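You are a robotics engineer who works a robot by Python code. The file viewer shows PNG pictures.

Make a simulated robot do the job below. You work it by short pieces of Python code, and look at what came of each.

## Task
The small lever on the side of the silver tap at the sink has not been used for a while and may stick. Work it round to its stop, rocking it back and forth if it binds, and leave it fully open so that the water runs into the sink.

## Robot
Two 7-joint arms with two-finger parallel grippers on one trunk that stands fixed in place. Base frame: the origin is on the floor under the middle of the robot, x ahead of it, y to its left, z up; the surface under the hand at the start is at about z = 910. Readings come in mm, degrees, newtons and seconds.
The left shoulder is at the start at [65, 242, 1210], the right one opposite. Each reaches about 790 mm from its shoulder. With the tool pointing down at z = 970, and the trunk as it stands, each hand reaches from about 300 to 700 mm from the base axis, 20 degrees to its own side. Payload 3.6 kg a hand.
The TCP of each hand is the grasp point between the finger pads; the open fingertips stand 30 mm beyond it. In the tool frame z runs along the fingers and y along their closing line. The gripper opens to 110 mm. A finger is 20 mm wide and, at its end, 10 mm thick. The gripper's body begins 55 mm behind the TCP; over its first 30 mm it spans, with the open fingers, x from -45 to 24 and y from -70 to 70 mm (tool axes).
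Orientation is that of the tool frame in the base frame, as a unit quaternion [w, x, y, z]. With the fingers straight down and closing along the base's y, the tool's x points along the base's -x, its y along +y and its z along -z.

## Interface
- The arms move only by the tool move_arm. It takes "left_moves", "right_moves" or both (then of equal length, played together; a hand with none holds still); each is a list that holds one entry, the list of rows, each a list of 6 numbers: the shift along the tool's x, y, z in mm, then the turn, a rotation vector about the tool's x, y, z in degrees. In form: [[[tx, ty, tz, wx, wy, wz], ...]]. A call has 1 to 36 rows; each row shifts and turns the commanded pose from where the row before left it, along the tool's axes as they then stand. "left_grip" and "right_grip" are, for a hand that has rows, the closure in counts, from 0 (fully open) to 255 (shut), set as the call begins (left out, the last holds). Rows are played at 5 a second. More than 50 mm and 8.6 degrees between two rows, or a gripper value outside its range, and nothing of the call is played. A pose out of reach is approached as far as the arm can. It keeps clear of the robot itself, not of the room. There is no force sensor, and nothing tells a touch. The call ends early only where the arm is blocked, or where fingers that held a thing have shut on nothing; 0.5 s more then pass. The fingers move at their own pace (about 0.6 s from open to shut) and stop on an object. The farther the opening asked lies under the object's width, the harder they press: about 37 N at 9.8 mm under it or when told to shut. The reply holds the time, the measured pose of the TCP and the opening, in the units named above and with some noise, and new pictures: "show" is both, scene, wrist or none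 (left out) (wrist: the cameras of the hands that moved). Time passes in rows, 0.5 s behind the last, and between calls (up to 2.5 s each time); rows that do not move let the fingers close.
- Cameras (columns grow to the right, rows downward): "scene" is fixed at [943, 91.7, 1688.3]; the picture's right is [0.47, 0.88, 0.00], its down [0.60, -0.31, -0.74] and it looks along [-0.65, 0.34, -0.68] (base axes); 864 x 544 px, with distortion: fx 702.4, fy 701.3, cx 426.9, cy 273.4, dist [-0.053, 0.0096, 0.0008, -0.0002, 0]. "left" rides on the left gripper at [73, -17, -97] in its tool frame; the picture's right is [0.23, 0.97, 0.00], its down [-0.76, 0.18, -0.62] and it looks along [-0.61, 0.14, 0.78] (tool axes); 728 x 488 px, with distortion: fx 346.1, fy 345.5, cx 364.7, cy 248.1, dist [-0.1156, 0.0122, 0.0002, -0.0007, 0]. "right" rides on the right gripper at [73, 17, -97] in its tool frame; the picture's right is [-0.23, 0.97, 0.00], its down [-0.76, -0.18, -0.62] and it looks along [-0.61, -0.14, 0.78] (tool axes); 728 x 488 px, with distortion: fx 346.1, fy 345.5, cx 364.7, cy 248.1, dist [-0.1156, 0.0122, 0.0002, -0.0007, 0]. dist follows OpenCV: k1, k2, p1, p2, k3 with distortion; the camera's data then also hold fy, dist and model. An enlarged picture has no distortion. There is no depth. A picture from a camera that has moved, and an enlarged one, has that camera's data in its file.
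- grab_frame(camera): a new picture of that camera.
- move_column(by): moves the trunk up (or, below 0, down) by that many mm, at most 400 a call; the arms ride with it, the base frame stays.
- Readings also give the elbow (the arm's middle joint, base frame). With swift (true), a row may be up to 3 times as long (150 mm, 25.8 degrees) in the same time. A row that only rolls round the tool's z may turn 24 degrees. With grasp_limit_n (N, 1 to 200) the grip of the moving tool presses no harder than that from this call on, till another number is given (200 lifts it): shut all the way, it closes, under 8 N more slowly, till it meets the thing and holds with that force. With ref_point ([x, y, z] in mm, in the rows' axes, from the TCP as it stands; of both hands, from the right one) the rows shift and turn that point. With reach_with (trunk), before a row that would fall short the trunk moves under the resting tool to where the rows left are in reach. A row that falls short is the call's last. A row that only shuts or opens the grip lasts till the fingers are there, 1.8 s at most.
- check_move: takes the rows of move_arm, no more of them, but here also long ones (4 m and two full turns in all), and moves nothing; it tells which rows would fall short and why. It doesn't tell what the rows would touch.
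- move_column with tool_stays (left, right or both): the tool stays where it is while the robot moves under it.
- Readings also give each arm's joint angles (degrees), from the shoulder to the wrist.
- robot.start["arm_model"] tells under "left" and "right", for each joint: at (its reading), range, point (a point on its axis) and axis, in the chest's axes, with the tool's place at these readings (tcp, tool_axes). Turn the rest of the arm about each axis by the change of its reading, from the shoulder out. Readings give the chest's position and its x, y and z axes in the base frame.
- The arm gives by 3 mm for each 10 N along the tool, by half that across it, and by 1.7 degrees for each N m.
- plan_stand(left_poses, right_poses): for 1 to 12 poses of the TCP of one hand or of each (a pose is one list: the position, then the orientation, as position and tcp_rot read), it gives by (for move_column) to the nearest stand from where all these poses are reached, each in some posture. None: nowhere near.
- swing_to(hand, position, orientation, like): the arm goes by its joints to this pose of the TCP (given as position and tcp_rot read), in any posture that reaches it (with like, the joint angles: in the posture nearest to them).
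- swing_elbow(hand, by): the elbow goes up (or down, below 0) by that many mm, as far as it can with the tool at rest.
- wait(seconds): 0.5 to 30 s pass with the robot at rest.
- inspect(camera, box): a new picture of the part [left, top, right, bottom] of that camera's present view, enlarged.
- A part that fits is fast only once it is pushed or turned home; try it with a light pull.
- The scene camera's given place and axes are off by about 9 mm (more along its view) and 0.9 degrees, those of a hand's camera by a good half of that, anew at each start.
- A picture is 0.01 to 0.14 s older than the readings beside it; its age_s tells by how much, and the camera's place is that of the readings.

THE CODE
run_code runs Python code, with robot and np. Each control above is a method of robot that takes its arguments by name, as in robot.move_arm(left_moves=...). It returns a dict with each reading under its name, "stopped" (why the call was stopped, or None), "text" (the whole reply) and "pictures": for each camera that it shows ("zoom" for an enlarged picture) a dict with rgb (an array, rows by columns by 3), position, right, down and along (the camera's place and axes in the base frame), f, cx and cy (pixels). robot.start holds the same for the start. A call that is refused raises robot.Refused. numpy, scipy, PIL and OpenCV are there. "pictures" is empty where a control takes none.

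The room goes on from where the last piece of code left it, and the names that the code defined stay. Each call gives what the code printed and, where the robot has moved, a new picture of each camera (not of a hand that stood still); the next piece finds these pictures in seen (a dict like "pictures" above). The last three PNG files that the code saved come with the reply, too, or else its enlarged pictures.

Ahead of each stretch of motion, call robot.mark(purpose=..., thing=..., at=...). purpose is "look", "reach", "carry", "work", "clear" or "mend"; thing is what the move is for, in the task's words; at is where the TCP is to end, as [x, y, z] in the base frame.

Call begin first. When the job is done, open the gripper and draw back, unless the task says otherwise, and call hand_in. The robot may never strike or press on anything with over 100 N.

Request:
begin()

```text
The code runs in /workdir/runs/start0.
time: 0.0
left_position: [313.2, 403.7, 1211.1]
left_tcp_rot: [0.001, 0.0, 1.0, 0.0]
left_gripper_width: 109.8
left_joint angles: [24.0, 132.6, -5.1, 119.8, 163.3, -99.4, 49.0]
left_elbow: [30.6, 475.0, 1420.3]
right_position: [406.7, 62.8, 1191.3]
right_tcp_rot: [0.0, -0.001, 1.0, 0.0]
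right_gripper_width: 109.9
right_joint angles: [129.3, 0.6, -96.7, 82.8, -91.6, 107.4, -134.4]
right_elbow: [332.5, -214.5, 1374.4]
trunk travel left (down, up): [-326.0, 437.0]
chest position: [45.3, 0.6, 1213.0]
chest axes: [[0.9921, -0.0002, -0.1256], [0.0002, 1.0, -0.0002], [0.1256, 0.0002, 0.9921]]
at 0 s; pictures: scene, right, left
```

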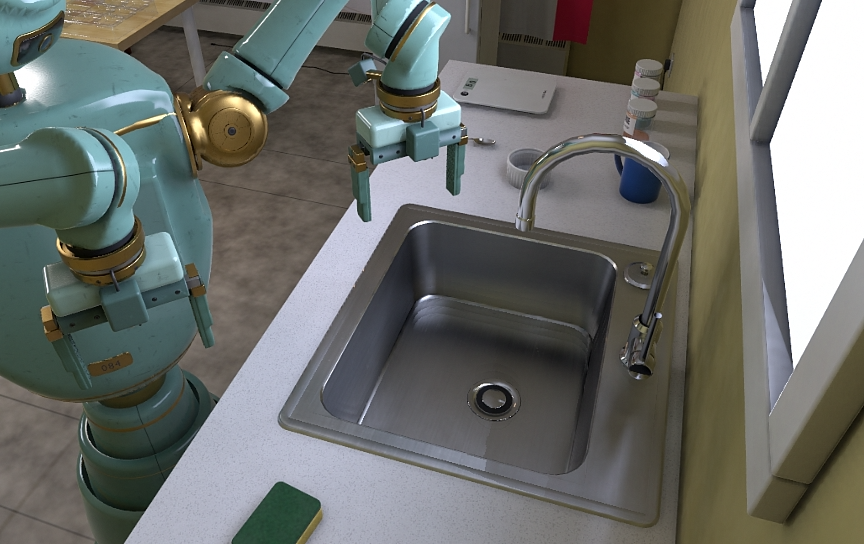

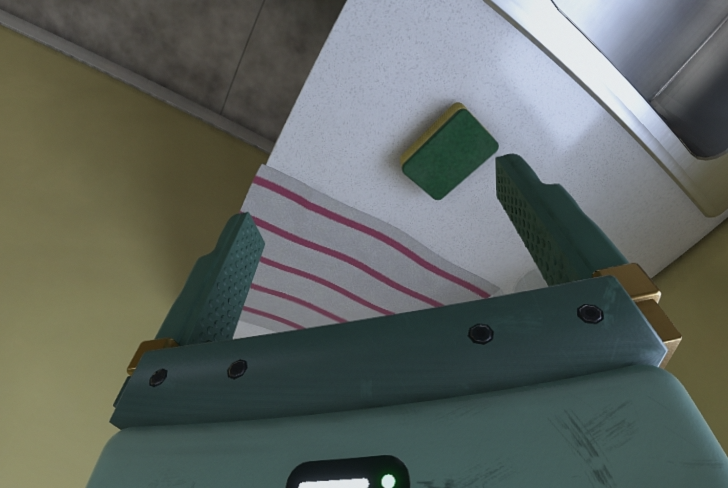

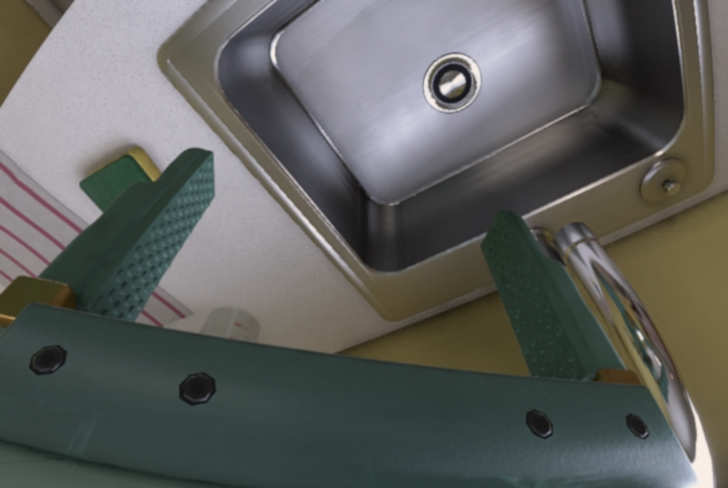

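```python
r=robot.inspect(camera="scene",box=[580,290,700,400])
r2=robot.inspect(camera="scene",box=[490,110,730,400])
print(robot.start.keys())
print(robot.start["arm_model"])
for k,v in robot.start["pictures"].items():
    print(k,{a:b for a,b in v.items() if a!='rgb'})
print({a:b for a,b in r['pictures']['zoom'].items() if a!='rgb'})
```

```text
dict_keys(['stopped', 'text', 'time', 'left_position', 'left_tcp_rot', 'left_gripper_width', 'left_joint angles', 'left_elbow', 'right_position', 'right_tcp_rot', 'right_gripper_width', 'right_joint angles', 'right_elbow', 'trunk travel left (down, up)', 'chest position', 'chest axes', 'pictures', 'arm_model'])
{'left': {'at': [24.03, 132.56, -5.11, 119.84, 163.29, -99.41, 49.03], 'range': [[-66.0, 170.0], [-23.0, 147.0], [-147.0, 147.0], [2.0, 144.0], [-164.0, 164.0], [-164.0, 164.0], [-172.0, 172.0]], 'point': [[19.5, 173.4, 0.2], [19.5, 241.5, 0.3], [-6.3, 310.4, 58.1], [-39.2, 473.0, 203.1], [54.9, 463.5, 223.1], [240.8, 402.0, 221.7], [247.8, 402.0, 167.1]], 'axis': [[0.0, -1.0, -0.0002], [0.9132, -0.0001, 0.4076], [0.2757, -0.7364, -0.6178], [0.2176, 0.6739, -0.7061], [-0.9493, 0.3142, 0.0073], [-0.7118, -0.5683, 0.4129], [-0.1269, -0.0005, 0.9919]], 'slides': [False, False, False, False, False, False, False], 'tcp': [264.9, 402.1, 33.2], 'tool_axes': [[-0.9919, -0.0004, -0.1269], [-0.0005, 1.0, 0.0005], [0.1269, 0.0005, -0.9919]]}, 'right': {'at': [129.29, 0.61, -96.69, 82.82, -91.6, 107.39, -134.39], 'range': [[-66.0, 170.0], [-23.0, 147.0], [-147.0, 147.0], [2.0, 144.0], [-164.0, 164.0], [-164.0, 164.0], [-172.0, 172.0]], 'point': [[19.5, -173.9, 0.2], [19.5, -242.0, 0.2], [91.9, -243.0, 59.5], [263.2, -216.3, 195.4], [301.7, -129.6, 213.7], [336.6, 63.1, 213.1], [343.5, 63.2, 158.5]], 'axis': [[0.0, -1.0, -0.0002],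 [0.6336, 0.0002, -0.7737], [0.7736, -0.0107, 0.6336], [-0.6283, 0.1163, 0.7692], [0.178, 0.984, -0.0033], [-0.5513, 0.6061, -0.5734], [0.1251, 0.0004, -0.9921]], 'slides': [False, False, False, False, False, False, False], 'tcp': [360.4, 63.2, 24.6], 'tool_axes': [[-0.9921, 0.0001, -0.1251], [0.0001, 1.0, 0.0005], [0.1251, 0.0004, -0.9921]]}}
scene {'position': array([ 943. ,   91.7, 1688.3]), 'right': array([0.4658, 0.8849, 0.    ]), 'down': array([ 0.5973, -0.3144, -0.7378]), 'along': array([-0.6529,  0.3437, -0.675 ]), 'f': 702.4, 'cx': 426.9, 'cy': 273.4, 'fy': 701.3, 'dist': array([-0.053 ,  0.0096,  0.0008, -0.0002,  0.    ]), 'model': 'radial', 'age_s': 0.108}
right {'position': array([ 332.3,   79.9, 1288.3]), 'right': array([2.265e-01, 9.740e-01, 7.000e-04]), 'down': array([ 0.7625, -0.1779,  0.6221]), 'along': array([ 0.6061, -0.1404, -0.783 ]), 'f': 346.1, 'cx': 364.7, 'cy': 248.1, 'fy': 345.5, 'dist': array([-0.1156,  0.0122,  0.0002, -0.0007,  0.    ]), 'model': 'radial', 'age_s': 0.118}
left {'position': array([ 239.5,  384.9, 1307.6]), 'right': array([-0.2267,  0.974 ,  0.0014]), 'down': array([0.761 , 0.1762, 0.6243]), 'along': array([ 0.6078,  0.1426, -0.7812]), 'f': 346.1, 'cx': 364.7, 'cy': 248.1, 'fy': 345.5, 'dist': array([-0.1156,  0.0122,  0.0002, -0.0007,  0.    ]), 'model': 'radial', 'age_s': 0.109}
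{'position': array([ 943. ,   91.7, 1688.3]), 'right': array([0.4658, 0.8849, 0.    ]), 'down': array([ 0.5973, -0.3144, -0.7378]), 'along': array([-0.6529,  0.3437, -0.675 ]), 'f': 3434.7, 'cx': -617.6, 'cy': -81.6, 'age_s': 0.108}
at 0 s; pictures: 002_zoom.png, 003_zoom.png
```

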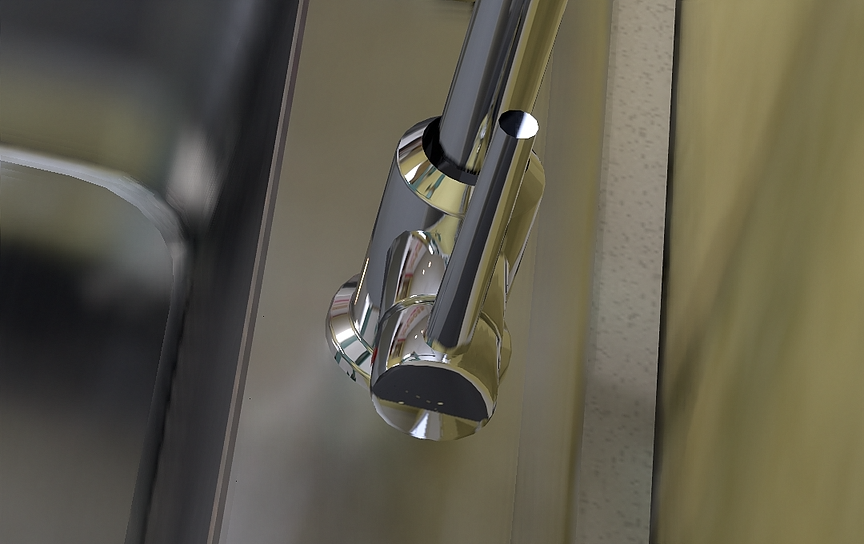

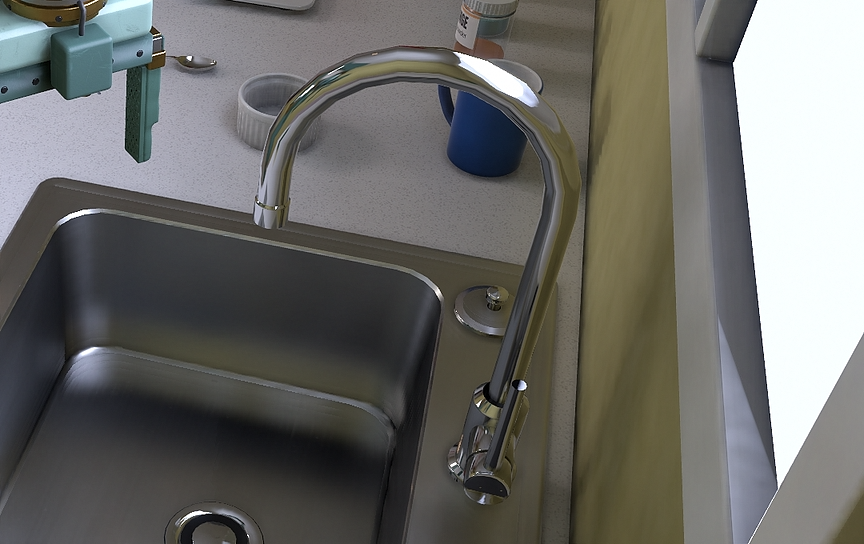

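```python
import cv2
from scipy.spatial.transform import Rotation as Rot
np.set_printoptions(precision=2,suppress=True)
def ray(p,u,v):
    K=np.array([[p['f'],0,p['cx']],[0,p.get('fy',p['f']),p['cy']],[0,0,1.]])
    d=p.get('dist',None)
    xy=cv2.undistortPointsIter(np.array([[[u,v]]],float),K,None if d is None else np.array(d,float),None,None,(3,100,1e-9))[0,0] if d is not None else np.array([(u-p['cx'])/p['f'],(v-p['cy'])/p['f']])
    w=xy[0]*np.array(p['right'])+xy[1]*np.array(p['down'])+np.array(p['along'])
    return np.array(p['position'],float),w/np.linalg.norm(w)
def onz(p,u,v,z):
    o,d=ray(p,u,v); return o+d*(z-o[2])/d[2]
def proj(p,X):
    X=np.array(X,float)-p['position']
    c=np.array([X@p['right'],X@p['down'],X@p['along']])
    K=np.array([[p['f'],0,p['cx']],[0,p.get('fy',p['f']),p['cy']],[0,0,1.]])
    d=p.get('dist',np.zeros(5))
    return cv2.projectPoints(c[None],np.zeros(3),np.zeros(3),K,np.array(d,float))[0][0,0]
def tri(rays):
    A=np.zeros((3,3));b=np.zeros(3)
    for o,d in rays:
        M=np.eye(3)-np.outer(d,d);A+=M;b+=M@o
    X=np.linalg.solve(A,b)
    return X,[np.linalg.norm(np.cross(X-o,d)) for o,d in rays]
S=robot.start['pictures']['scene'];L=robot.start['pictures']['left'];R=robot.start['pictures']['right']
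Z1=r['pictures']['zoom'];Z2=r2['pictures']['zoom']
for n,uv in dict(wall1=(677,540),wall2=(698,100),front1=(127,543),front2=(447,62),sinkFR=(277,425),sinkBR=(657,528),sinkFL=(404,203),knob=(640,275),base=(635,357),drain=(494,401)).items():
    print(n,onz(S,*uv,910))
print('base',onz(Z1,418,335,912))
print('spout',tri([ray(S,524,226),ray(L,572,232)]))
print('drain',tri([ray(S,494,401),ray(L,452,82)]))
print('knob',tri([ray(S,644,267),ray(L,672,187)]))
r3=robot.inspect(camera="left",box=[480,170,640,290])
r4=robot.inspect(camera="scene",box=[560,0,864,544])
```

```text
wall1 [736.33 531.56 910.  ]
wall2 [ -41.96 1310.69  910.  ]
front1 [440.51 -40.04 910.  ]
front2 [-471.94  892.64  910.  ]
sinkFR [362.32 171.65 910.  ]
sinkBR [713.37 520.92 910.  ]
sinkFL [ -0.1  540.41 910.  ]
knob [356.9 796.6 910. ]
base [491.71 672.48 910.  ]
drain [462.8  448.51 910.  ]
base [496.19 672.92 912.  ]
spout (array([ 345.73,  561.36, 1101.53]), [np.float64(9.511813693658713), np.float64(9.511813693658805)])
drain (array([332.23, 551.86, 698.11]), [np.float64(5.8235515527594535), np.float64(5.823551552759382)])
knob (array([339.14, 828.88, 916.67]), [np.float64(14.468339790617051), np.float64(14.468339790617176)])
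at 0 s; pictures: 004_zoom.png, 005_zoom.png
```

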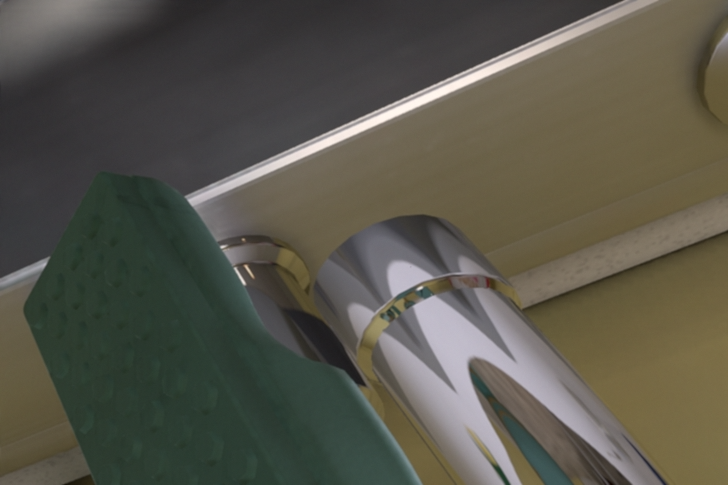

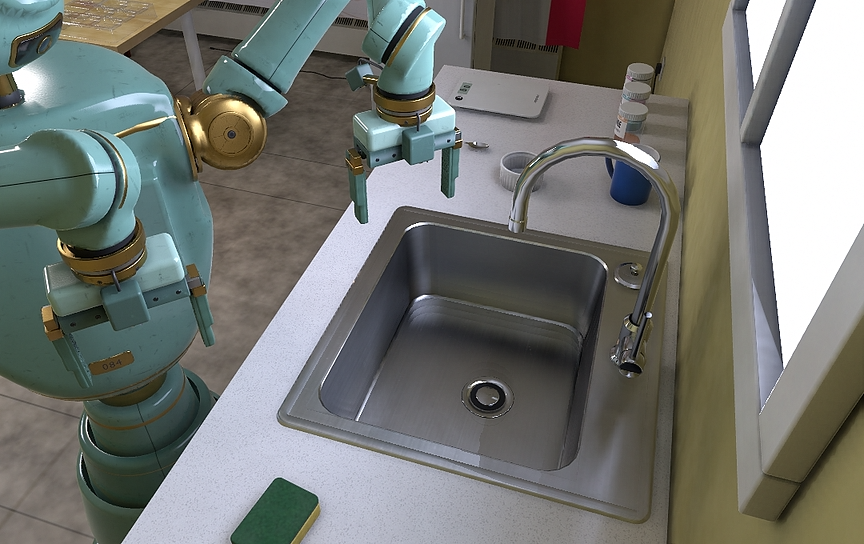

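```python
q=np.sqrt(.5)
W=np.array([[q,q,0],[-q,q,0],[0,0,1.]])  # base -> (n,s,z)
def onn(p,u,v,n):
    o,d=ray(p,u,v);o=W@o;d=W@d; return o+d*(n-o[0])/d[0]
def ons(p,u,v,s):
    o,d=ray(p,u,v);o=W@o;d=W@d; return o+d*(s-o[1])/d[1]
for uv in [(784,523),(748,512),(731,25),(773,478),(808,485)]:
    print(uv,onn(S,*uv,896),onn(S,*uv,876))
for h in ['left','right']:
    p=np.array(robot.start[h+'_position'])
    for sy in (-1,1):
        print(h,sy,proj(S,p+[0,sy*60,-30]))
za=robot.inspect(camera="scene",box=[335,130,485,230])['pictures']['zoom']
zb=robot.inspect(camera="scene",box=[40,280,230,400])['pictures']['zoom']
from PIL import Image
for z,h,nm in((za,'left','a'),(zb,'right','b')):
    im=z['rgb'].copy()
    p=np.array(robot.start[h+'_position'])
    for sy in (-1,1):
        pts=[proj(z,p+[x,sy*y,-30]) for x,y in((-10,55),(10,55),(10,65),(-10,65))]
        print(h,sy,pts)
        cv2.polylines(im,[np.int32(np.round(pts))],True,(255,0,0),1)
    Image.fromarray(im).save(nm+'.png')
```

```text
(784, 523) [ 896.   -307.89 1244.56] [ 876.   -343.68 1298.56]
(748, 512) [ 896.   -256.06 1169.16] [ 876.   -298.15 1232.33]
(731, 25) [ 896.    748.76 1170.9 ] [ 876.    584.39 1233.86]
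(773, 478) [ 896.   -261.1  1228.24] [ 876.   -302.57 1284.22]
(808, 485) [ 896.   -305.22 1289.23] [ 876.   -341.33 1337.79]
left -1 [368.13 205.7 ]
left 1 [455.41 178.91]
right -1 [ 89.51 372.43]
right 1 [210.1  330.62]
left -1 [array([207.91, 381.79]), array([245.29, 429.84]), array([203.78, 442.74]), array([166.9 , 394.29])]
left 1 [array([638.06, 250.68]), array([680.25, 294.68]), array([717.93, 282.97]), array([675.36, 239.31])]
right -1 [array([245.68, 376.36]), array([259.72, 439.43]), array([211.  , 456.44]), array([197.82, 392.72])]
right 1 [array([742.01, 206.64]), array([764.45, 263.22]), array([807.68, 248.13]), array([784.57, 192.09])]
at 0 s; pictures: a.png, b.png
```

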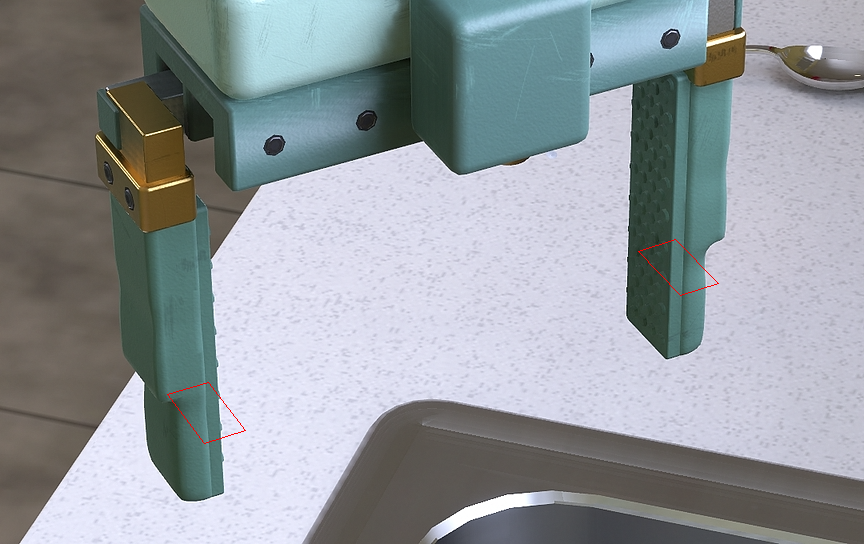

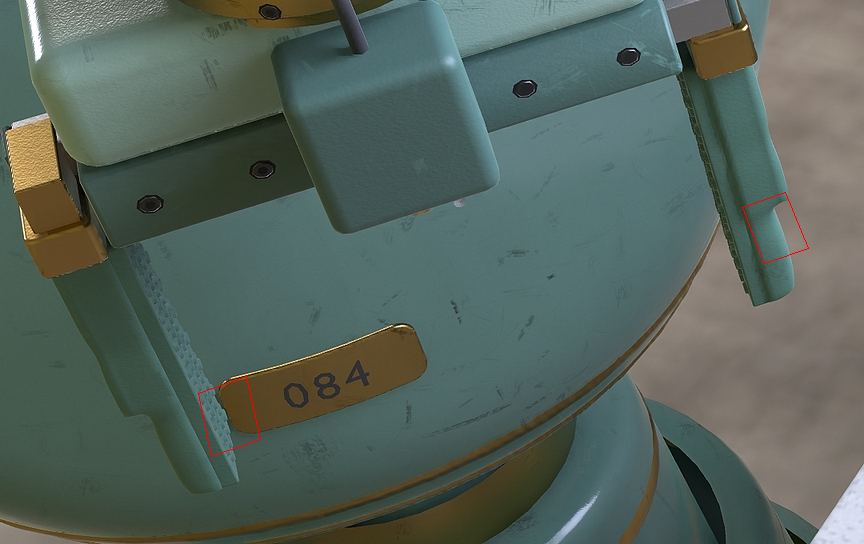

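```python
def zoom(cam,u,v,w):
    hw=w/2; hh=hw*(544/864 if cam=='scene' else 488/728)
    return robot.inspect(camera=cam,box=[int(u-hw),int(v-hh),int(u+hw),int(v+hh)])['pictures']['zoom']
def sheet(zs,name,cols=2):
    H=max(z['rgb'].shape[0] for z in zs);Wd=max(z['rgb'].shape[1] for z in zs)
    rows=(len(zs)+cols-1)//cols
    im=np.zeros((rows*H,cols*Wd,3),np.uint8)
    for i,z in enumerate(zs):
        a=z['rgb'];im[i//cols*H:i//cols*H+a.shape[0],i%cols*Wd:i%cols*Wd+a.shape[1]]=a
    Image.fromarray(im).save(name)
sz=[zoom('scene',494,401,144),zoom('scene',640,275,144),zoom('scene',524,220,144),zoom('scene',280,495,144)]
lz=[zoom('left',452,82,122),zoom('left',664,183,122),zoom('left',560,240,122),zoom('left',150,175,160)]
sheet(sz,'a.png');sheet(lz,'b.png')
```

```text
at 0 s; pictures: a.png, b.png
```

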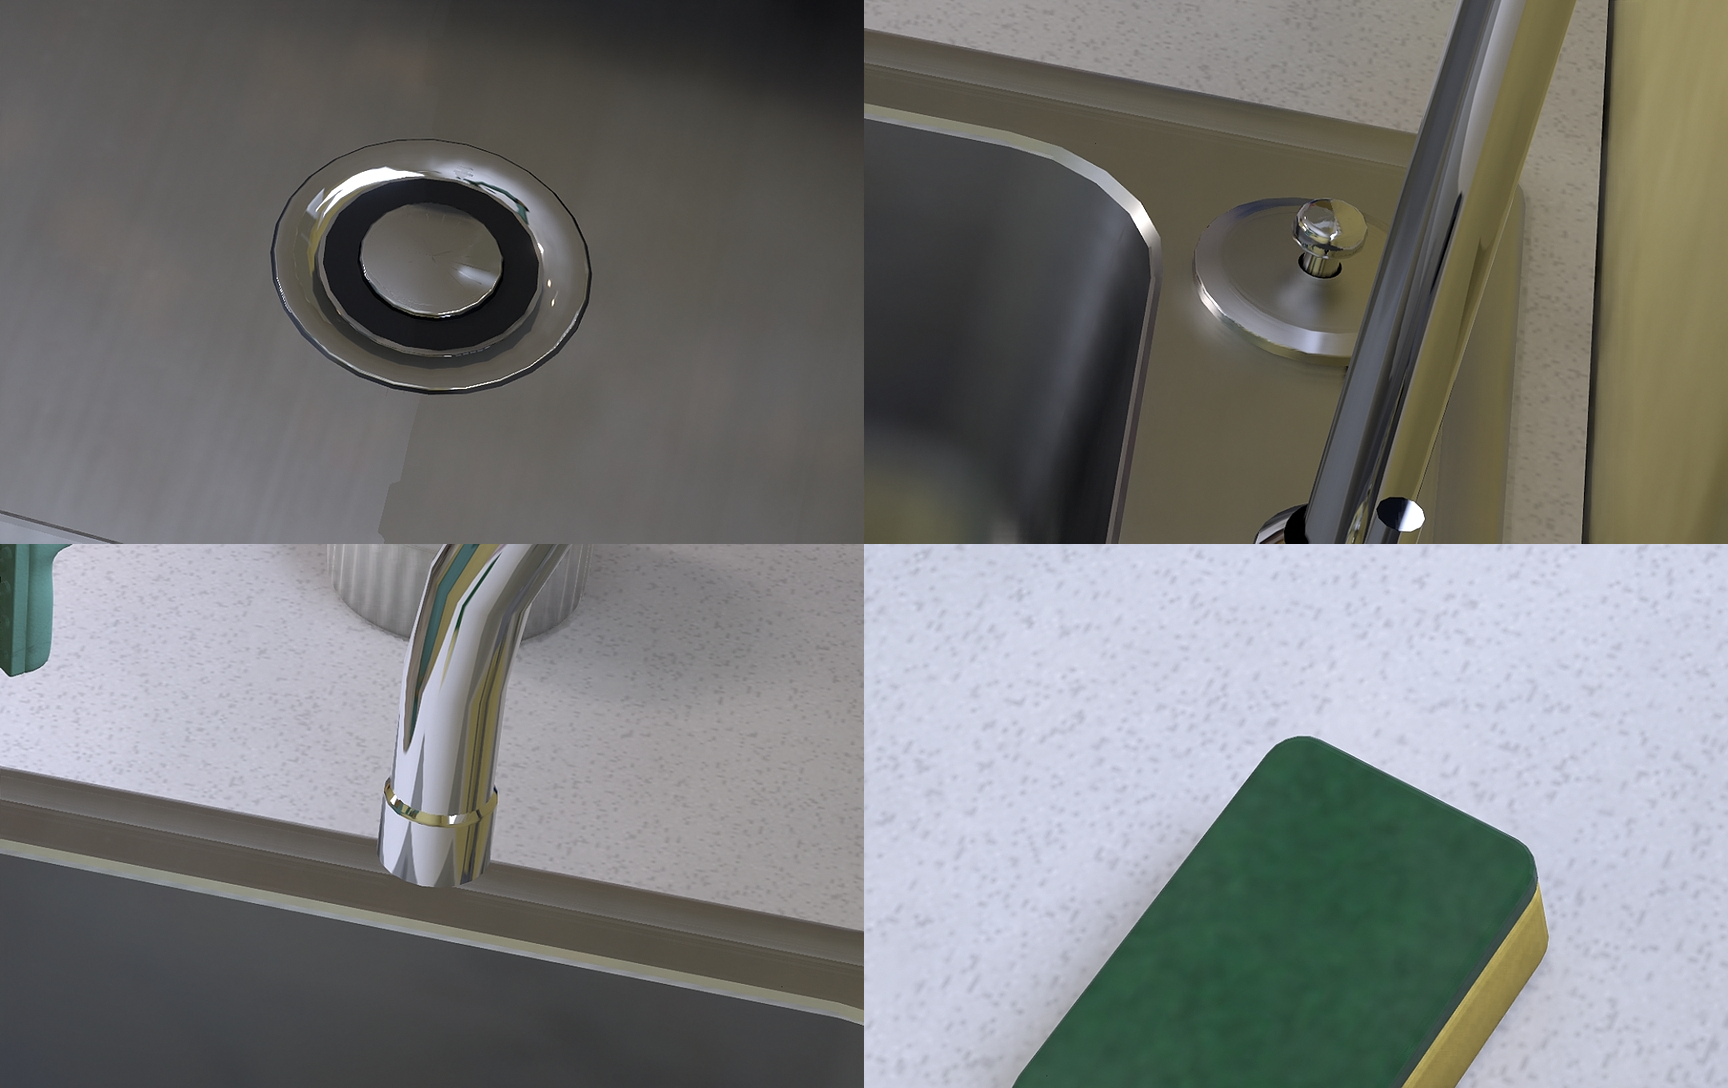

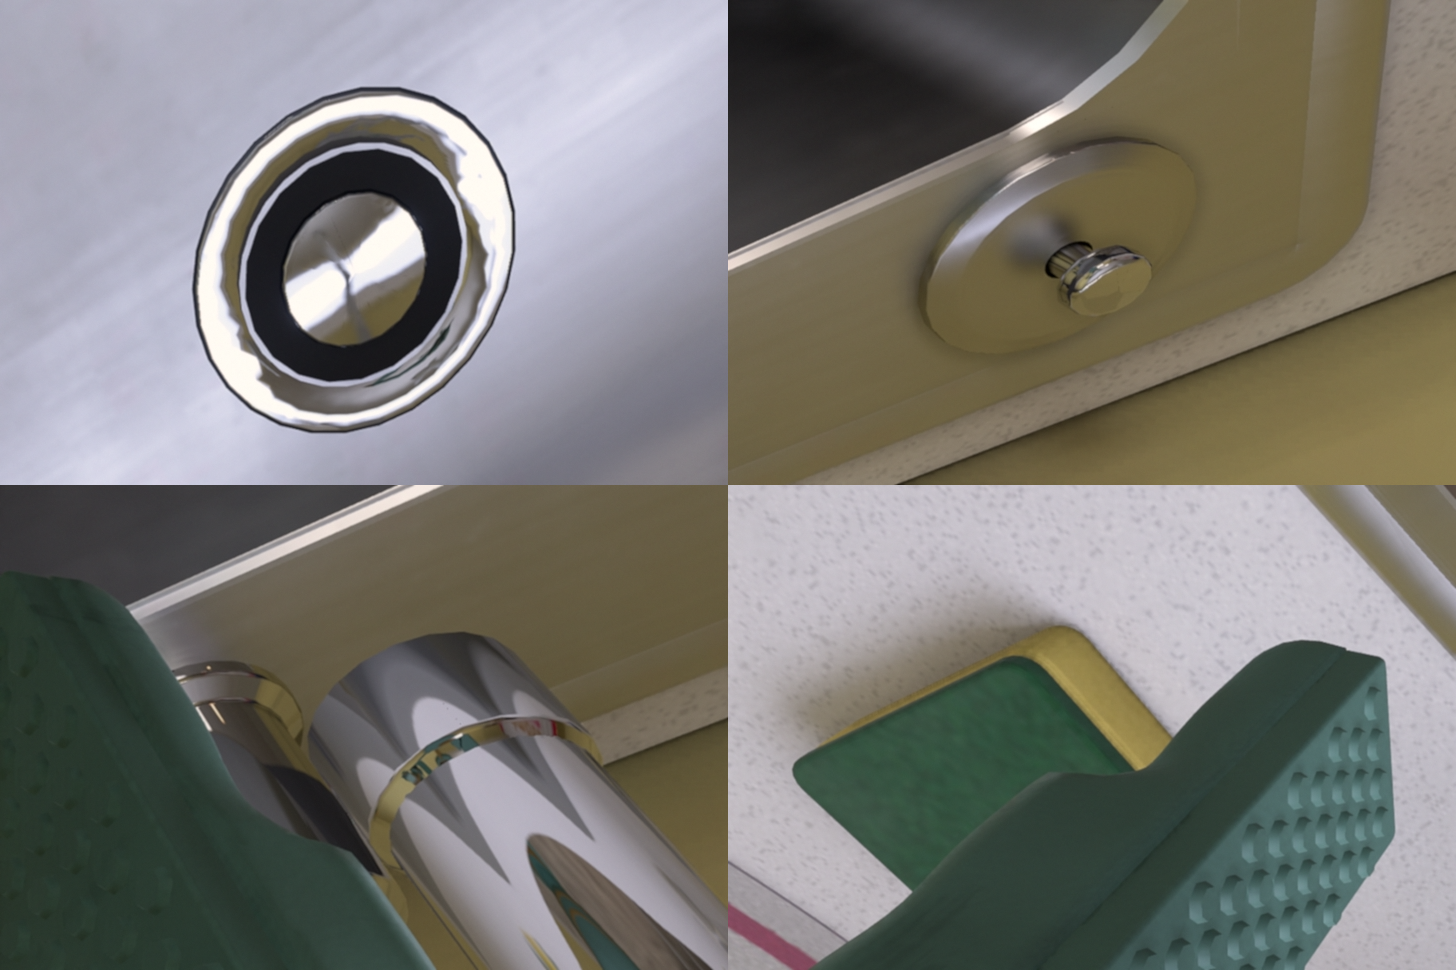

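```python
from scipy.optimize import least_squares
def Rq(qq): return Rot.from_quat([qq[1],qq[2],qq[3],qq[0]]).as_matrix()
def qR(M):
    x=Rot.from_matrix(M).as_quat(); return [x[3],x[0],x[1],x[2]]
def corr(p,c):
    # c: shift (camera axes), rotvec deg (camera axes)
    M=np.array([p['right'],p['down'],p['along']]).T
    M2=M@Rot.from_rotvec(np.radians(c[3:6])).as_matrix()
    o=dict(p);o['position']=np.array(p['position'])+M@c[:3];o['right'],o['down'],o['along']=M2.T
    return o
def ang(p,uv,X):
    o,d=ray(p,*uv);v=X-o;v=v/np.linalg.norm(v);e=v-d
    return np.array([e@p['right'],e@p['down']])*np.linalg.norm(X-o)
pl=np.array(robot.start['left_position']);pr=np.array(robot.start['right_position'])
fixed=[('s',za,(223,493),pl+[10,-55,-30]),('s',za,(668,359),pl+[10,55,-30]),('s',za,(627,315),pl+[-10,55,-30]),('s',zb,(239,483),pr+[10,-55,-30]),('s',zb,(754,307),pr+[10,55,-30]),
('l',lz[3],(1385-728,657-485),pl+[-10,-55,-30]),('l',lz[3],(1395-728,835-485),pl+[10,-55,-30]),('l',r3['pictures']['zoom'],(101,172),pl+[-10,55,-30]),('l',r3['pictures']['zoom'],(23,309),pl+[10,55,-30])]
free={'drain':[('s',sz[0],(431,266)),('l',lz[0],(354,260))],
'plug':[('s',sz[1],(1320-864,268)),('l',lz[1],(1069-728,260))],
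'spout':[('s',sz[2],(440,797-544)),('l',lz[2],(488,806-485))],
'sp1':[('s',sz[3],(1300-864,738-544)),('l',lz[3],(794-728,768-485))],
'sp2':[('s',sz[3],(1533-864,862-544)),('l',lz[3],(1022-728,657-485))]}
def calib():
    names=list(free)
    X0=np.concatenate([tri([ray(p,*uv) for _,p,uv in free[n]])[0] for n in names])
    def res(x):
        c={'s':x[:6],'l':x[6:12]}
        out=[x[:6]/[5,5,9,.55,.55,.55],x[6:12]/[3,3,4,.3,.3,.3]]
        for k,p,uv,X in fixed: out.append(ang(corr(p,c[k]),uv,X)/1.0)
        for i,n in enumerate(names):
            for k,p,uv in free[n]: out.append(ang(corr(p,c[k]),uv,x[12+3*i:15+3*i])/0.7)
        return np.concatenate(out)
    s=least_squares(res,np.concatenate([np.zeros(12),X0]))
    print(s.x[:6],s.x[6:12],s.cost);print(s.fun)
    P={n:W@s.x[12+3*i:15+3*i] for i,n in enumerate(names)}
    for n in P:print(n,P[n])
    return s.x[:6],s.x[6:12],P
cs,cl,P=calib()
Sc=corr(S,cs);Z1c=corr(Z1,cs);Lc=corr(L,cl)
for n,uv in dict(wall1=(677,540),wall2=(698,100),front1=(127,543),front2=(447,62),sinkFR=(277,425),sinkBR=(657,528),sinkFL=(404,203),basinB=(597,400),basinR=(450,450)).items():
    print(n,W@onz(Sc,*uv,910))
print('wall L',W@onz(Lc,340,352,910),W@onz(Lc,720,195,910))
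b=W@onz(Z1c,418,335,916);print('base',b)
print('body top',ons(Z1c,470,165,b[1]))
for ds in (35,45,55,65):
    print(ds,'tip',ons(Z1c,518,124,b[1]-ds),'root',ons(Z1c,447,342,b[1]-ds),'end',ons(Z1c,433,400,b[1]-ds))
```

```text
[-20.56  25.55   4.     2.68   1.46   0.79] [-0.98 -4.92 23.32 -1.18  2.42 -2.22] 303.8578383128886
[-4.11  5.11  0.44  4.86  2.65  1.44 -0.33 -1.64  5.83 -3.94  8.06 -7.39
  3.01  0.03 -0.53  0.07 -1.24  0.65  1.59  2.83  1.96  1.43 -2.99 -4.44
 -4.2  -2.76  2.43  1.47  0.66  2.6   2.8  -1.2  -2.42 -1.86  0.35 -0.52
 -0.73 -0.26  0.07 -0.09 -0.11 -0.06  2.4   0.45 -3.02 -1.27 -9.38 -1.25
 10.23  5.69]
drain [625.03 152.86 750.53]
plug [832.42 366.62 902.59]
spout [ 639.5   154.96 1127.47]
sp1 [ 445.38 -234.01  993.44]
sp2 [ 467.5  -210.54  926.43]
wall1 [ 888.73 -133.9   910.  ]
wall2 [ 935.21 1079.81  910.  ]
front1 [ 273.19 -313.07  910.  ]
front2 [ 290.1  1119.33  910.  ]
sinkFR [ 368.67 -106.39  910.  ]
sinkBR [ 865.37 -124.15  910.  ]
sinkFL [377.02 446.44 910.  ]
basinB [777.89  55.07 910.  ]
basinR [601.32 -81.62 910.  ]
wall L [ 932.11 -216.74  910.  ] [891.12 451.56 910.  ]
base [827.95 146.36 916.  ]
body top [828.74 146.36 986.54]
35 tip [ 832.6   111.36 1035.18] root [831.03 111.36 949.71] end [831.88 111.36 925.62]
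45 tip [ 831.01  101.36 1043.79] root [829.46 101.36 959.49] end [830.31 101.36 935.73]
55 tip [ 829.42   91.36 1052.41] root [827.9   91.36 969.27] end [828.73  91.36 945.84]
65 tip [ 827.83   81.36 1061.03] root [826.33  81.36 979.05] end [827.15  81.36 955.95]
at 0 s; pictures: none, as the robot has not moved
```

```python
free.pop('sp2');free['sp1']=[('s',sz[3],(1300-864,738-544)),('l',lz[3],(1022-728,659-485))]
for k,p,uv,X in fixed: print(k,uv,proj(p,X),ang(p,uv,X))
cs,cl,P=calib()
def report():
    global Sc,Z1c,Lc
    Sc=corr(S,cs);Z1c=corr(Z1,cs);Lc=corr(L,cl)
    for n,uv in dict(wall1=(677,540),wall2=(698,100),front1=(127,543),front2=(447,62),sinkFR=(277,425),sinkBR=(657,528),sinkFL=(404,203),basinB=(597,400),basinR=(450,450)).items():
        print(n,W@onz(Sc,*uv,910))
    print('wall L',W@onz(Lc,340,352,910),W@onz(Lc,720,195,910))
    b=W@onz(Z1c,418,335,916);print('base',b)
    print('body top',ons(Z1c,470,165,b[1]))
    for ds in (35,45,55,65):
        print(ds,'tip',ons(Z1c,518,124,b[1]-ds),'root',ons(Z1c,447,342,b[1]-ds),'end',ons(Z1c,433,400,b[1]-ds))
report()
```

```text
s (223, 493) [245.29 429.84] [  4.95 -13.83]
s (668, 359) [680.25 294.68] [  2.73 -14.59]
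s (627, 315) [638.06 250.68] [  2.51 -14.77]
s (239, 483) [259.72 439.43] [ 3.08 -8.93]
s (754, 307) [764.45 263.22] [ 1.87 -9.81]
l (657, 172) [753.17 187.65] [8.19 0.56]
l (667, 350) [753.59 355.14] [8.14 0.06]
l (101, 172) [ 84.83 165.82] [-1.66 -0.78]
l (23, 309) [ 11.28 298.48] [-1.33 -1.32]
[ 2.23 -2.86 -3.14  0.76  0.12 -0.45] [ 3.86 -1.82 12.86  0.01 -0.29  0.11] 13.208196890264842
[ 0.45 -0.57 -0.35  1.37  0.22 -0.81  1.29 -0.61  3.22  0.04 -0.96  0.36
  1.75 -0.18 -0.63  0.4  -0.75  0.34  0.4  -0.32 -1.23  0.27  0.67 -0.19
  0.65  0.55  0.11 -0.44 -0.15  0.37 -0.52  0.2   0.47  0.3   0.23 -0.32
 -0.48 -0.14  0.31 -0.39 -0.52 -0.25  0.4   0.08 -0.46 -0.22]
drain [624.3  152.59 732.72]
plug [824.89 341.51 917.36]
spout [ 639.34  149.99 1131.61]
sp1 [ 429.28 -209.18  936.12]
wall1 [ 901.8  -125.48  910.  ]
wall2 [ 901.76 1026.36  910.  ]
front1 [ 282.74 -327.34  910.  ]
front2 [ 281.03 1029.26  910.  ]
sinkFR [ 375.68 -118.16  910.  ]
sinkBR [ 877.66 -116.68  910.  ]
sinkFL [374.72 415.64 910.  ]
basinB [782.76  56.6  910.  ]
basinR [609.04 -84.75 910.  ]
wall L [ 900.39 -237.34  910.  ] [901.89 430.88 910.  ]
base [829.86 147.85 916.  ]
body top [829.59 147.85 988.89]
35 tip [ 833.77  112.85 1040.22] root [833.53 112.85 952.09] end [834.75 112.85 927.19]
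45 tip [ 832.38  102.85 1049.35] root [832.13 102.85 962.45] end [833.34 102.85 937.9 ]
55 tip [ 830.98   92.85 1058.48] root [830.74  92.85 972.82] end [831.93  92.85 948.61]
65 tip [ 829.58   82.85 1067.61] root [829.34  82.85 983.18] end [830.52  82.85 959.32]
at 0 s; pictures: none, as the robot has not moved
```

```python
AM=robot.start['arm_model']['left']
def fk(qd,st):
    T=np.eye(4);pts=[]
    for i in range(7):
        a=np.array(AM['axis'][i]);p=np.array(AM['point'][i])
        pts.append(T[:3,:3]@p+T[:3,3])
        Ri=Rot.from_rotvec(a/np.linalg.norm(a)*np.radians(qd[i]-AM['at'][i])).as_matrix()
        Ti=np.eye(4);Ti[:3,:3]=Ri;Ti[:3,3]=p-Ri@p;T=T@Ti
    C=np.array(st['chest axes']).T;c=np.array(st['chest position'])
    return c+C@(T[:3,:3]@AM['tcp']+T[:3,3]),C@T[:3,:3]@np.array(AM['tool_axes']).T,[c+C@p for p in pts]
p0,R0,pts=fk(robot.start['left_joint angles'],robot.start);print(p0,R0,pts)
def frame(a,th,sg):
    a=np.array(a,float);a/=np.linalg.norm(a)
    u=np.array([-np.sin(np.radians(th)),0,np.cos(np.radians(th))])
    x=u-(u@a)*a;x*=sg/np.linalg.norm(x)
    return W.T@np.array([x,np.cross(a,x),a]).T
def rows_between(poses):
    out=[]
    for (pa,Ra),(pb,Rb) in zip(poses[:-1],poses[1:]):
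        out.append([float(v) for v in np.r_[Ra.T@(pb-pa),np.degrees(Rot.from_matrix(Ra.T@Rb).as_rotvec())]])
    return out
hub=np.array([830,92,957.]);rad=80
def lever_pose(th,sg,a0,k):
    u=np.array([-np.sin(np.radians(th)),0,np.cos(np.radians(th))])
    a=Rot.from_rotvec([0,-np.radians(th*k),0]).apply(a0)
    return W.T@(hub+rad*u),frame(a,th,sg)
lo=np.array(AM['range'])[:,0];hi=np.array(AM['range'])[:,1]
def ik(p,Rm,q0,st):
    def f(x):
        a,b,_=fk(x,st)
        return np.r_[a-p,np.degrees(Rot.from_matrix(b.T@Rm).as_rotvec())*3,(x-q0)*0.02,(x-(lo+hi)/2)/(hi-lo)*1.0]
    s=least_squares(f,np.clip(q0,lo+.01,hi-.01),bounds=(lo,hi));return s.x,np.linalg.norm(s.fun[:6])
from scipy.spatial.transform import Slerp
def interp(A,B,n):
    sl=Slerp([0,1],Rot.from_matrix([A[1],B[1]]))
    return [(A[0]+(B[0]-A[0])*t,sl(t).as_matrix()) for t in np.linspace(0,1,n+1)[1:]]
start=(pl,Rq(robot.start['left_tcp_rot']))
for sg in (1,-1):
  for a0,k in (([.35,.62,-.7],.4),([.5,.5,-.7],.3)):
    g=lever_pose(0,sg,a0,k);pre=(g[0]-90*g[1][:,2],g[1])
    path=interp(start,pre,8)+[g]+[lever_pose(t,sg,a0,k) for t in (22,45,67,90)]
    qq=np.array(robot.start['left_joint angles']);print('sg',sg,a0)
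    for i,(p,Rm) in enumerate(path):
        qq,e=ik(p,Rm,qq,robot.start)
        if i in(3,7,8,10,12):
            pts=fk(qq,robot.start)[2];print(i,qq.round(),round(e,1),'elbow',(W@pts[3]).round(),'wrist',(W@pts[5]).round())
    print(robot.check_move(left_moves=[rows_between([start]+path)])['text'])
```

```text
[ 312.49  402.75 1212.74] [[-1. -0.  0.]
 [-0.  1.  0.]
 [-0.  0. -1.]] [array([  64.71,  174.  , 1210.71]), array([  64.73,  242.1 , 1210.8 ]), array([  46.43,  310.97, 1271.43]), array([  32.08,  473.5 , 1419.5 ]), array([ 127.95,  464.04, 1427.53]), array([ 312.23,  402.62, 1402.78]), array([ 312.32,  402.63, 1347.73])]
sg 1 [0.35, 0.62, -0.7]
3 [ -20.  133.   15.   91.  149. -112.   14.] 0.0 elbow [ 463.  196. 1391.] wrist [ 639.  -26. 1329.]
7 [ -54.  141.   29.   57.  122. -104.  -35.] 0.0 elbow [ 513.   93. 1307.] wrist [ 732.  -82. 1233.]
8 [-63. 136.  29.  50. 115. -92. -43.] 0.0 elbow [ 525.  109. 1265.] wrist [ 763.  -26. 1170.]
10 [-51. 133.  16.  84.  95. -90.  37.] 0.0 elbow [ 517.  141. 1300.] wrist [ 669.  -26. 1120.]
12 [-63. 136.  15.  90.  83. -97. 110.] 0.0 elbow [ 526.  113. 1262.] wrist [ 618.  -26. 1026.]
every row is in reach
sg 1 [0.5, 0.5, -0.7]
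3 [ -16.  130.   15.   97.  142. -111.   11.] 0.0 elbow [ 458.  217. 1388.] wrist [ 617.  -18. 1329.]
7 [-44. 131.  28.  78. 107. -97. -39.] 0.0 elbow [ 507.  156. 1326.] wrist [ 689.  -49. 1234.]
8 [-55. 128.  28.  66.  99. -83. -49.] 0.0 elbow [ 520.  156. 1283.] wrist [ 734.   -3. 1171.]
10 [-49. 123.  22.  92.  81. -91.  31.] 0.0 elbow [ 514.  191. 1288.] wrist [ 649.   -3. 1121.]
12 [ -64.  124.   26.   96.   68. -100.  113.] 0.0 elbow [ 524.  176. 1245.] wrist [ 604.   -4. 1033.]
every row is in reach
sg -1 [0.35, 0.62, -0.7]
3 [ -5. 141.  -3. 107. 130. -76.  94.] 0.0 elbow [ 414.  211. 1439.] wrist [ 584.    6. 1327.]
7 [-51. 147.  14.  57. 131. -94. 140.] 0.0 elbow [ 504.   71. 1325.] wrist [ 732.  -82. 1233.]
8 [-61. 141.  15.  50. 124. -84. 134.] 0.0 elbow [ 521.   90. 1278.] wrist [ 763.  -26. 1170.]
10 [-48. 147.  -9.  71. 128. -58. 172.] 63.1 elbow [ 502.   86. 1335.] wrist [ 722.    6. 1164.]
12 [-66. 115.  32. 104. 164. 116.  34.] 48.9 elbow [ 515.  219. 1229.] wrist [ 574.   16. 1031.]
left hand would fall short: row 11, 12, 13 (row 11: joint 2, 7 at its end (1 is at the shoulder); short by 30.0 mm and 26.0 degrees; another posture of the arm reaches the last pose; with reach_with the robot looks for a place from which the rows are in reach)
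sg -1 [0.5, 0.5, -0.7]
3 [  1. 135.  -4. 111. 125. -76.  89.] 0.0 elbow [ 411.  247. 1425.] wrist [ 573.   27. 1329.]
7 [-38. 147.   2.  78. 119. -74. 133.] 0.0 elbow [ 484.  100. 1373.] wrist [ 689.  -49. 1234.]
8 [-50. 140.   5.  66. 112. -66. 127.] 0.0 elbow [ 512.  111. 1316.] wrist [ 735.   -3. 1171.]
10 [-43. 147. -12.  80. 117. -48. 172.] 55.3 elbow [ 495.   95. 1353.] wrist [ 701.   17. 1164.]
12 [-66. 112.  32. 105. 164. 108.  45.] 35.6 elbow [ 512.  230. 1225.] wrist [ 573.   27. 1028.]
left hand would fall short: row 11, 12, 13 (row 11: joint 2, 7 at its end (1 is at the shoulder); short by 27.0 mm and 26.0 degrees; another posture of the arm reaches the last pose; with reach_with the robot looks for a place from which the rows are in reach)
at 0 s; pictures: scene
```

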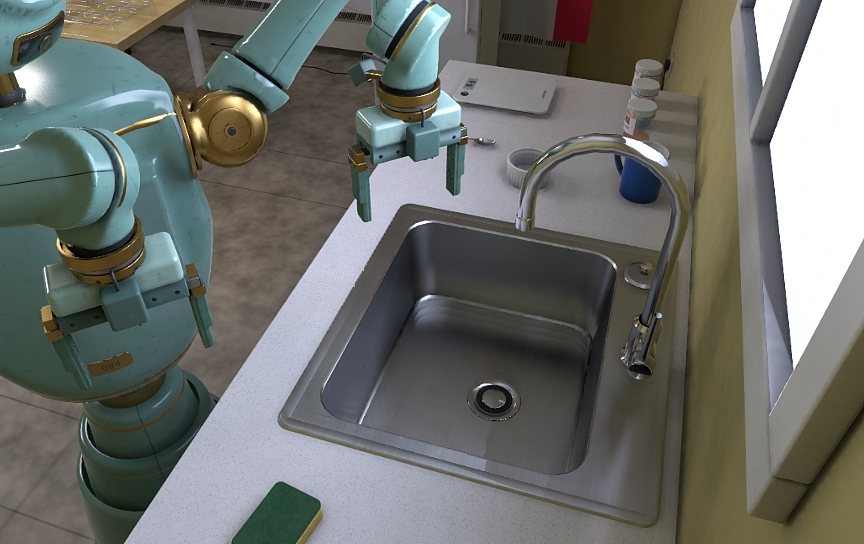

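```python
Z2c=corr(Z2,cs)
arc=np.array([ons(Z2c,u,v,149) for u,v in [(270,220),(276,170),(290,122),(325,88),(370,67),(420,62),(470,72),(520,102),(552,145),(562,195),(548,250),(520,335),(500,395)]])
print(arc)
arcd=np.concatenate([np.linspace(a,b,6) for a,b in zip(arc[:-1],arc[1:])])
for uv in [(784,523),(748,512),(731,25),(773,478),(808,485)]:
    print(uv,onn(Sc,*uv,902),onn(Sc,*uv,875))
def segd(a,b,P):
    t=np.clip((P-a)@(b-a)/((b-a)@(b-a)),0,1);return np.linalg.norm(P-a-t[:,None]*(b-a),axis=1).min()
def box(x,y,z,n=5): return np.array(np.meshgrid(np.linspace(*x,n),np.linspace(*y,n*2),np.linspace(*z,n))).reshape(3,-1).T
HB=np.concatenate([box((-26,26),(-70,70),(-115,-55)),box((-45,0),(-22,22),(-100,-55)),box((50,95),(-40,8),(-125,-85))])
def handclear(p,Rm):
    Q=(HB@Rm.T+p)@W.T
    return round(np.linalg.norm(Q[:,None]-arcd[None],axis=2).min()-12),round(902-Q[:,0].max()),round(Q[:,2].min()-912)
for dz in (0,100):
 st=dict(robot.start);st['chest position']=np.array(st['chest position'])+[0,0,dz]
 for a0,k in (([.35,.62,-.7],.4),([.35,.72,-.6],.3),([.4,.76,-.5],.1),([.3,.8,-.52],.2)):
    g=lever_pose(0,1,a0,k);pre=(g[0]-90*g[1][:,2],g[1])
    path=interp(start,pre,8)+[g]+[lever_pose(t,1,a0,k) for t in (22,45,67,90)]
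    qq=np.array(robot.start['left_joint angles']);print('dz',dz,a0,k)
    for i,(p,Rm) in enumerate(path):
        qq,e=ik(p,Rm,qq,st)
        if i in(1,3,5,7,8,10,12):
            pts=[W@x for x in fk(qq,st)[2]];print(i,qq.round(),round(e,1),'elbow',pts[3].round(),'wrist',pts[5].round(),'fore',round(min(segd(pts[3],pts[4],arcd),segd(pts[4],pts[5],arcd))),handclear(p,Rm))
```

```text
[[ 639.41  149.   1114.52]
 [ 639.2   149.   1158.81]
 [ 644.57  149.   1199.94]
 [ 664.54  149.   1230.74]
 [ 691.06  149.   1251.7 ]
 [ 721.38  149.   1261.07]
 [ 752.84  149.   1259.73]
 [ 786.97  149.   1244.32]
 [ 813.03  149.   1217.09]
 [ 828.04  149.   1180.61]
 [ 829.94  149.   1134.4 ]
 [ 828.95  149.   1054.97]
 [ 828.02  149.    992.88]]
(784, 523) [ 902.   -293.96 1244.13] [ 875.   -343.38 1316.14]
(748, 512) [ 902.   -239.93 1167.96] [ 875.   -298.02 1252.21]
(731, 25) [ 902.    818.84 1172.97] [ 875.    590.7  1256.42]
(773, 478) [ 902.   -245.63 1227.8 ] [ 875.   -302.81 1302.44]
(808, 485) [ 902.   -291.64 1289.46] [ 875.   -341.43 1354.19]
dz 0 [0.35, 0.62, -0.7] 0.4
1 [   1.  130.    6.  106.  157. -107.   33.] 0.0 elbow [ 420.  255. 1411.] wrist [ 579.   17. 1369.] fore 205 (51, 248, 313)
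3 [ -20.  133.   15.   91.  149. -112.   14.] 0.0 elbow [ 463.  196. 1391.] wrist [ 639.  -26. 1329.] fore 176 (54, 180, 274)
5 [ -38.  136.   23.   75.  137. -111.   -8.] 0.0 elbow [ 494.  141. 1356.] wrist [ 689.  -60. 1283.] fore 155 (55, 116, 233)
7 [ -54.  141.   29.   57.  122. -104.  -35.] 0.0 elbow [ 513.   93. 1307.] wrist [ 732.  -82. 1233.] fore 141 (79, 53, 195)
8 [-63. 136.  29.  50. 115. -92. -43.] 0.0 elbow [ 525.  109. 1265.] wrist [ 763.  -26. 1170.] fore 90 (31, 21, 131)
10 [-51. 133.  16.  84.  95. -90.  37.] 0.0 elbow [ 517.  141. 1300.] wrist [ 669.  -26. 1120.] fore 95 (41, 98, 72)
12 [-63. 136.  15.  90.  83. -97. 110.] 0.0 elbow [ 526.  113. 1262.] wrist [ 618.  -26. 1026.] fore 105 (88, 158, -5)
dz 0 [0.35, 0.72, -0.6] 0.3
1 [  -1.  132.    6.  105.  158. -107.   34.] 0.0 elbow [ 421.  245. 1416.] wrist [ 581.    9. 1365.] fore 206 (54, 248, 309)
3 [ -23.  136.   15.   89.  150. -113.   17.] 0.0 elbow [ 466.  175. 1395.] wrist [ 642.  -42. 1319.] fore 182 (64, 179, 265)
5 [ -42.  141.   22.   72.  139. -114.   -3.] 0.0 elbow [ 497.  113. 1351.] wrist [ 691.  -83. 1264.] fore 166 (76, 117, 219)
7 [ -60.  146.   27.   51.  123. -108.  -29.] 0.0 elbow [ 513.   60. 1290.] wrist [ 732. -110. 1205.] fore 160 (108, 53, 176)
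8 [-66. 143.  19.  46. 120. -92. -39.] 0.0 elbow [ 523.   75. 1258.] wrist [ 763.  -45. 1151.] fore 117 (50, 21, 122)
10 [-55. 145.   6.  77. 108. -86.  36.] 0.0 elbow [ 512.   82. 1306.] wrist [ 682.  -45. 1109.] fore 133 (53, 92, 67)
12 [-64. 147.   6.  82.  99. -89. 103.] 0.0 elbow [ 518.   61. 1269.] wrist [ 639.  -45. 1028.] fore 142 (97, 148, -3)
dz 0 [0.4, 0.76, -0.5] 0.1
1 [  -2.  133.    6.  105.  157. -108.   35.] 0.0 elbow [ 422.  238. 1419.] wrist [ 579.    2. 1362.] fore 209 (57, 249, 305)
3 [ -25.  138.   15.   90.  150. -113.   18.] 0.0 elbow [ 466.  163. 1397.] wrist [ 636.  -54. 1309.] fore 187 (72, 182, 256)
5 [ -44.  143.   21.   74.  137. -115.   -0.] 0.0 elbow [ 497.  101. 1350.] wrist [ 681.  -97. 1246.] fore 173 (88, 123, 206)
7 [ -62.  147.   27.   55.  119. -110.  -24.] 0.0 elbow [ 513.   54. 1284.] wrist [ 717. -122. 1178.] fore 166 (127, 62, 159)
8 [-66. 146.  12.  49. 119. -90. -35.] 0.1 elbow [ 520.   62. 1259.] wrist [ 753.  -53. 1133.] fore 131 (64, 26, 114)
10 [-57. 147.   5.  73. 113. -89.  35.] 0.0 elbow [ 512.   67. 1297.] wrist [ 690.  -53. 1103.] fore 142 (61, 89, 64)
12 [-65. 147.   8.  77. 108. -89.  97.] 0.0 elbow [ 518.   59. 1266.] wrist [ 660.  -53. 1039.] fore 142 (100, 139, 2)
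dz 0 [0.3, 0.8, -0.52] 0.2
1 [  -3.  134.    6.  104.  159. -108.   35.] 0.0 elbow [ 423.  236. 1419.] wrist [ 585.    3. 1363.] fore 206 (55, 245, 306)
3 [ -27.  139.   14.   86.  153. -114.   19.] 0.0 elbow [ 469.  156. 1394.] wrist [ 650.  -54. 1311.] fore 185 (71, 174, 258)
5 [ -47.  145.   21.   65.  144. -118.   -0.] 0.0 elbow [ 500.   85. 1340.] wrist [ 702. -101. 1250.] fore 174 (94, 111, 209)
7 [ -66.  147.   34.   46.  121. -116.  -23.] 9.7 elbow [ 516.   48. 1266.] wrist [ 735. -124. 1187.] fore 162 (132, 45, 162)
8 [-66. 147.  10.  46. 126. -92. -34.] 11.2 elbow [ 519.   58. 1260.] wrist [ 759.  -52. 1142.] fore 135 (64, 18, 115)
10 [-60. 147.   8.  68. 118. -94.  35.] 0.0 elbow [ 515.   63. 1286.] wrist [ 702.  -60. 1102.] fore 142 (68, 84, 64)
12 [-66. 147.   9.  75. 110. -93.  96.] 3.1 elbow [ 519.   58. 1260.] wrist [ 663.  -58. 1037.] fore 143 (101, 136, -1)
dz 100 [0.35, 0.62, -0.7] 0.4
1 [ -8. 122.   5. 113. 139. -95.  36.] 0.0 elbow [ 454.  261. 1465.] wrist [ 579.   17. 1369.] fore 206 (51, 248, 313)
3 [-31. 129.  16.  95. 135. -98.  15.] 0.0 elbow [ 490.  190. 1451.] wrist [ 639.  -26. 1329.] fore 183 (54, 180, 274)
5 [-50. 135.  23.  76. 128. -98.  -7.] 0.0 elbow [ 513.  129. 1414.] wrist [ 689.  -60. 1283.] fore 171 (55, 116, 233)
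7 [-66. 143.  26.  54. 119. -91. -34.] 0.0 elbow [ 522.   72. 1360.] wrist [ 732.  -82. 1233.] fore 166 (79, 53, 195)
8 [-66. 146.   0.  57. 125. -60. -44.] 22.4 elbow [ 521.   67. 1358.] wrist [ 740.  -10. 1184.] fore 131 (31, 21, 131)
10 [-66. 147.   2.  76.  98. -66.  40.] 3.9 elbow [ 520.   61. 1359.] wrist [ 667.  -23. 1124.] fore 143 (41, 98, 72)
12 [-66. 146.  -0.  90.  77. -68. 113.] 49.2 elbow [ 521.   67. 1358.] wrist [ 609.    3. 1089.] fore 136 (88, 158, -5)
dz 100 [0.35, 0.72, -0.6] 0.3
1 [-11. 124.   6. 112. 140. -95.  37.] 0.0 elbow [ 457.  248. 1471.] wrist [ 581.    9. 1365.] fore 208 (54, 248, 309)
3 [-35. 132.  16.  93. 138. -99.  18.] 0.0 elbow [ 493.  168. 1452.] wrist [ 642.  -42. 1319.] fore 190 (64, 179, 265)
5 [ -54.  140.   23.   72.  131. -102.   -3.] 0.0 elbow [ 515.   98. 1405.] wrist [ 691.  -83. 1264.] fore 183 (76, 117, 219)
7 [-66. 147.  20.  57. 119. -91. -26.] 14.9 elbow [ 518.   53. 1362.] wrist [ 717.  -96. 1215.] fore 183 (108, 53, 176)
8 [-66. 147.   1.  60. 119. -65. -34.] 34.2 elbow [ 520.   62. 1359.] wrist [ 730.  -20. 1176.] fore 139 (50, 21, 122)
10 [-66. 147.   4.  75. 103. -72.  39.] 19.0 elbow [ 520.   61. 1359.] wrist [ 670.  -30. 1129.] fore 147 (53, 92, 67)
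12 [-66. 147.   1.  87.  88. -68. 105.] 55.0 elbow [ 520.   62. 1359.] wrist [ 621.   -9. 1097.] fore 141 (97, 148, -3)
dz 100 [0.4, 0.76, -0.5] 0.1
1 [-13. 126.   6. 112. 140. -95.  37.] 0.0 elbow [ 458.  240. 1475.] wrist [ 579.    2. 1362.] fore 211 (57, 249, 305)
3 [ -37.  135.   16.   93.  137. -100.   20.] 0.0 elbow [ 495.  153. 1453.] wrist [ 636.  -54. 1309.] fore 196 (72, 182, 256)
5 [ -56.  143.   22.   72.  130. -103.    1.] 0.0 elbow [ 514.   82. 1400.] wrist [ 681.  -97. 1246.] fore 191 (88, 123, 206)
7 [-66. 147.  20.  62. 113. -92. -20.] 22.7 elbow [ 518.   53. 1362.] wrist [ 697. -101. 1196.] fore 184 (127, 62, 159)
8 [-66. 147.   2.  63. 112. -68. -28.] 39.2 elbow [ 520.   62. 1359.] wrist [ 718.  -24. 1166.] fore 141 (64, 26, 114)
10 [-66. 147.   4.  74. 106. -75.  39.] 26.8 elbow [ 520.   60. 1359.] wrist [ 672.  -33. 1131.] fore 149 (61, 89, 64)
12 [-66. 147.   2.  83.  96. -67.  99.] 55.0 elbow [ 520.   62. 1359.] wrist [ 636.  -15. 1105.] fore 142 (100, 139, 2)
dz 100 [0.3, 0.8, -0.52] 0.2
1 [-13. 126.   7. 110. 142. -95.  37.] 0.0 elbow [ 459.  239. 1474.] wrist [ 585.    3. 1363.] fore 208 (55, 245, 306)
3 [ -38.  135.   16.   89.  141. -101.   20.] 0.0 elbow [ 496.  148. 1451.] wrist [ 650.  -54. 1311.] fore 193 (71, 174, 258)
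5 [ -59.  144.   22.   64.  136. -106.   -0.] 0.0 elbow [ 515.   71. 1389.] wrist [ 702. -101. 1250.] fore 192 (94, 111, 209)
7 [-66. 147.  20.  59. 118. -93. -20.] 36.9 elbow [ 518.   53. 1362.] wrist [ 711. -100. 1209.] fore 184 (132, 45, 162)
8 [-66. 147.   2.  61. 118. -71. -28.] 48.1 elbow [ 520.   61. 1359.] wrist [ 726.  -26. 1174.] fore 142 (64, 18, 115)
10 [-66. 147.   5.  73. 110. -76.  39.] 32.9 elbow [ 520.   60. 1359.] wrist [ 678.  -36. 1136.] fore 150 (68, 84, 64)
12 [-66. 147.   2.  83.  99. -69.  98.] 61.2 elbow [ 520.   61. 1359.] wrist [ 637.  -18. 1106.] fore 144 (101, 136, -1)
at 0 s; pictures: none, as the robot has not moved
```

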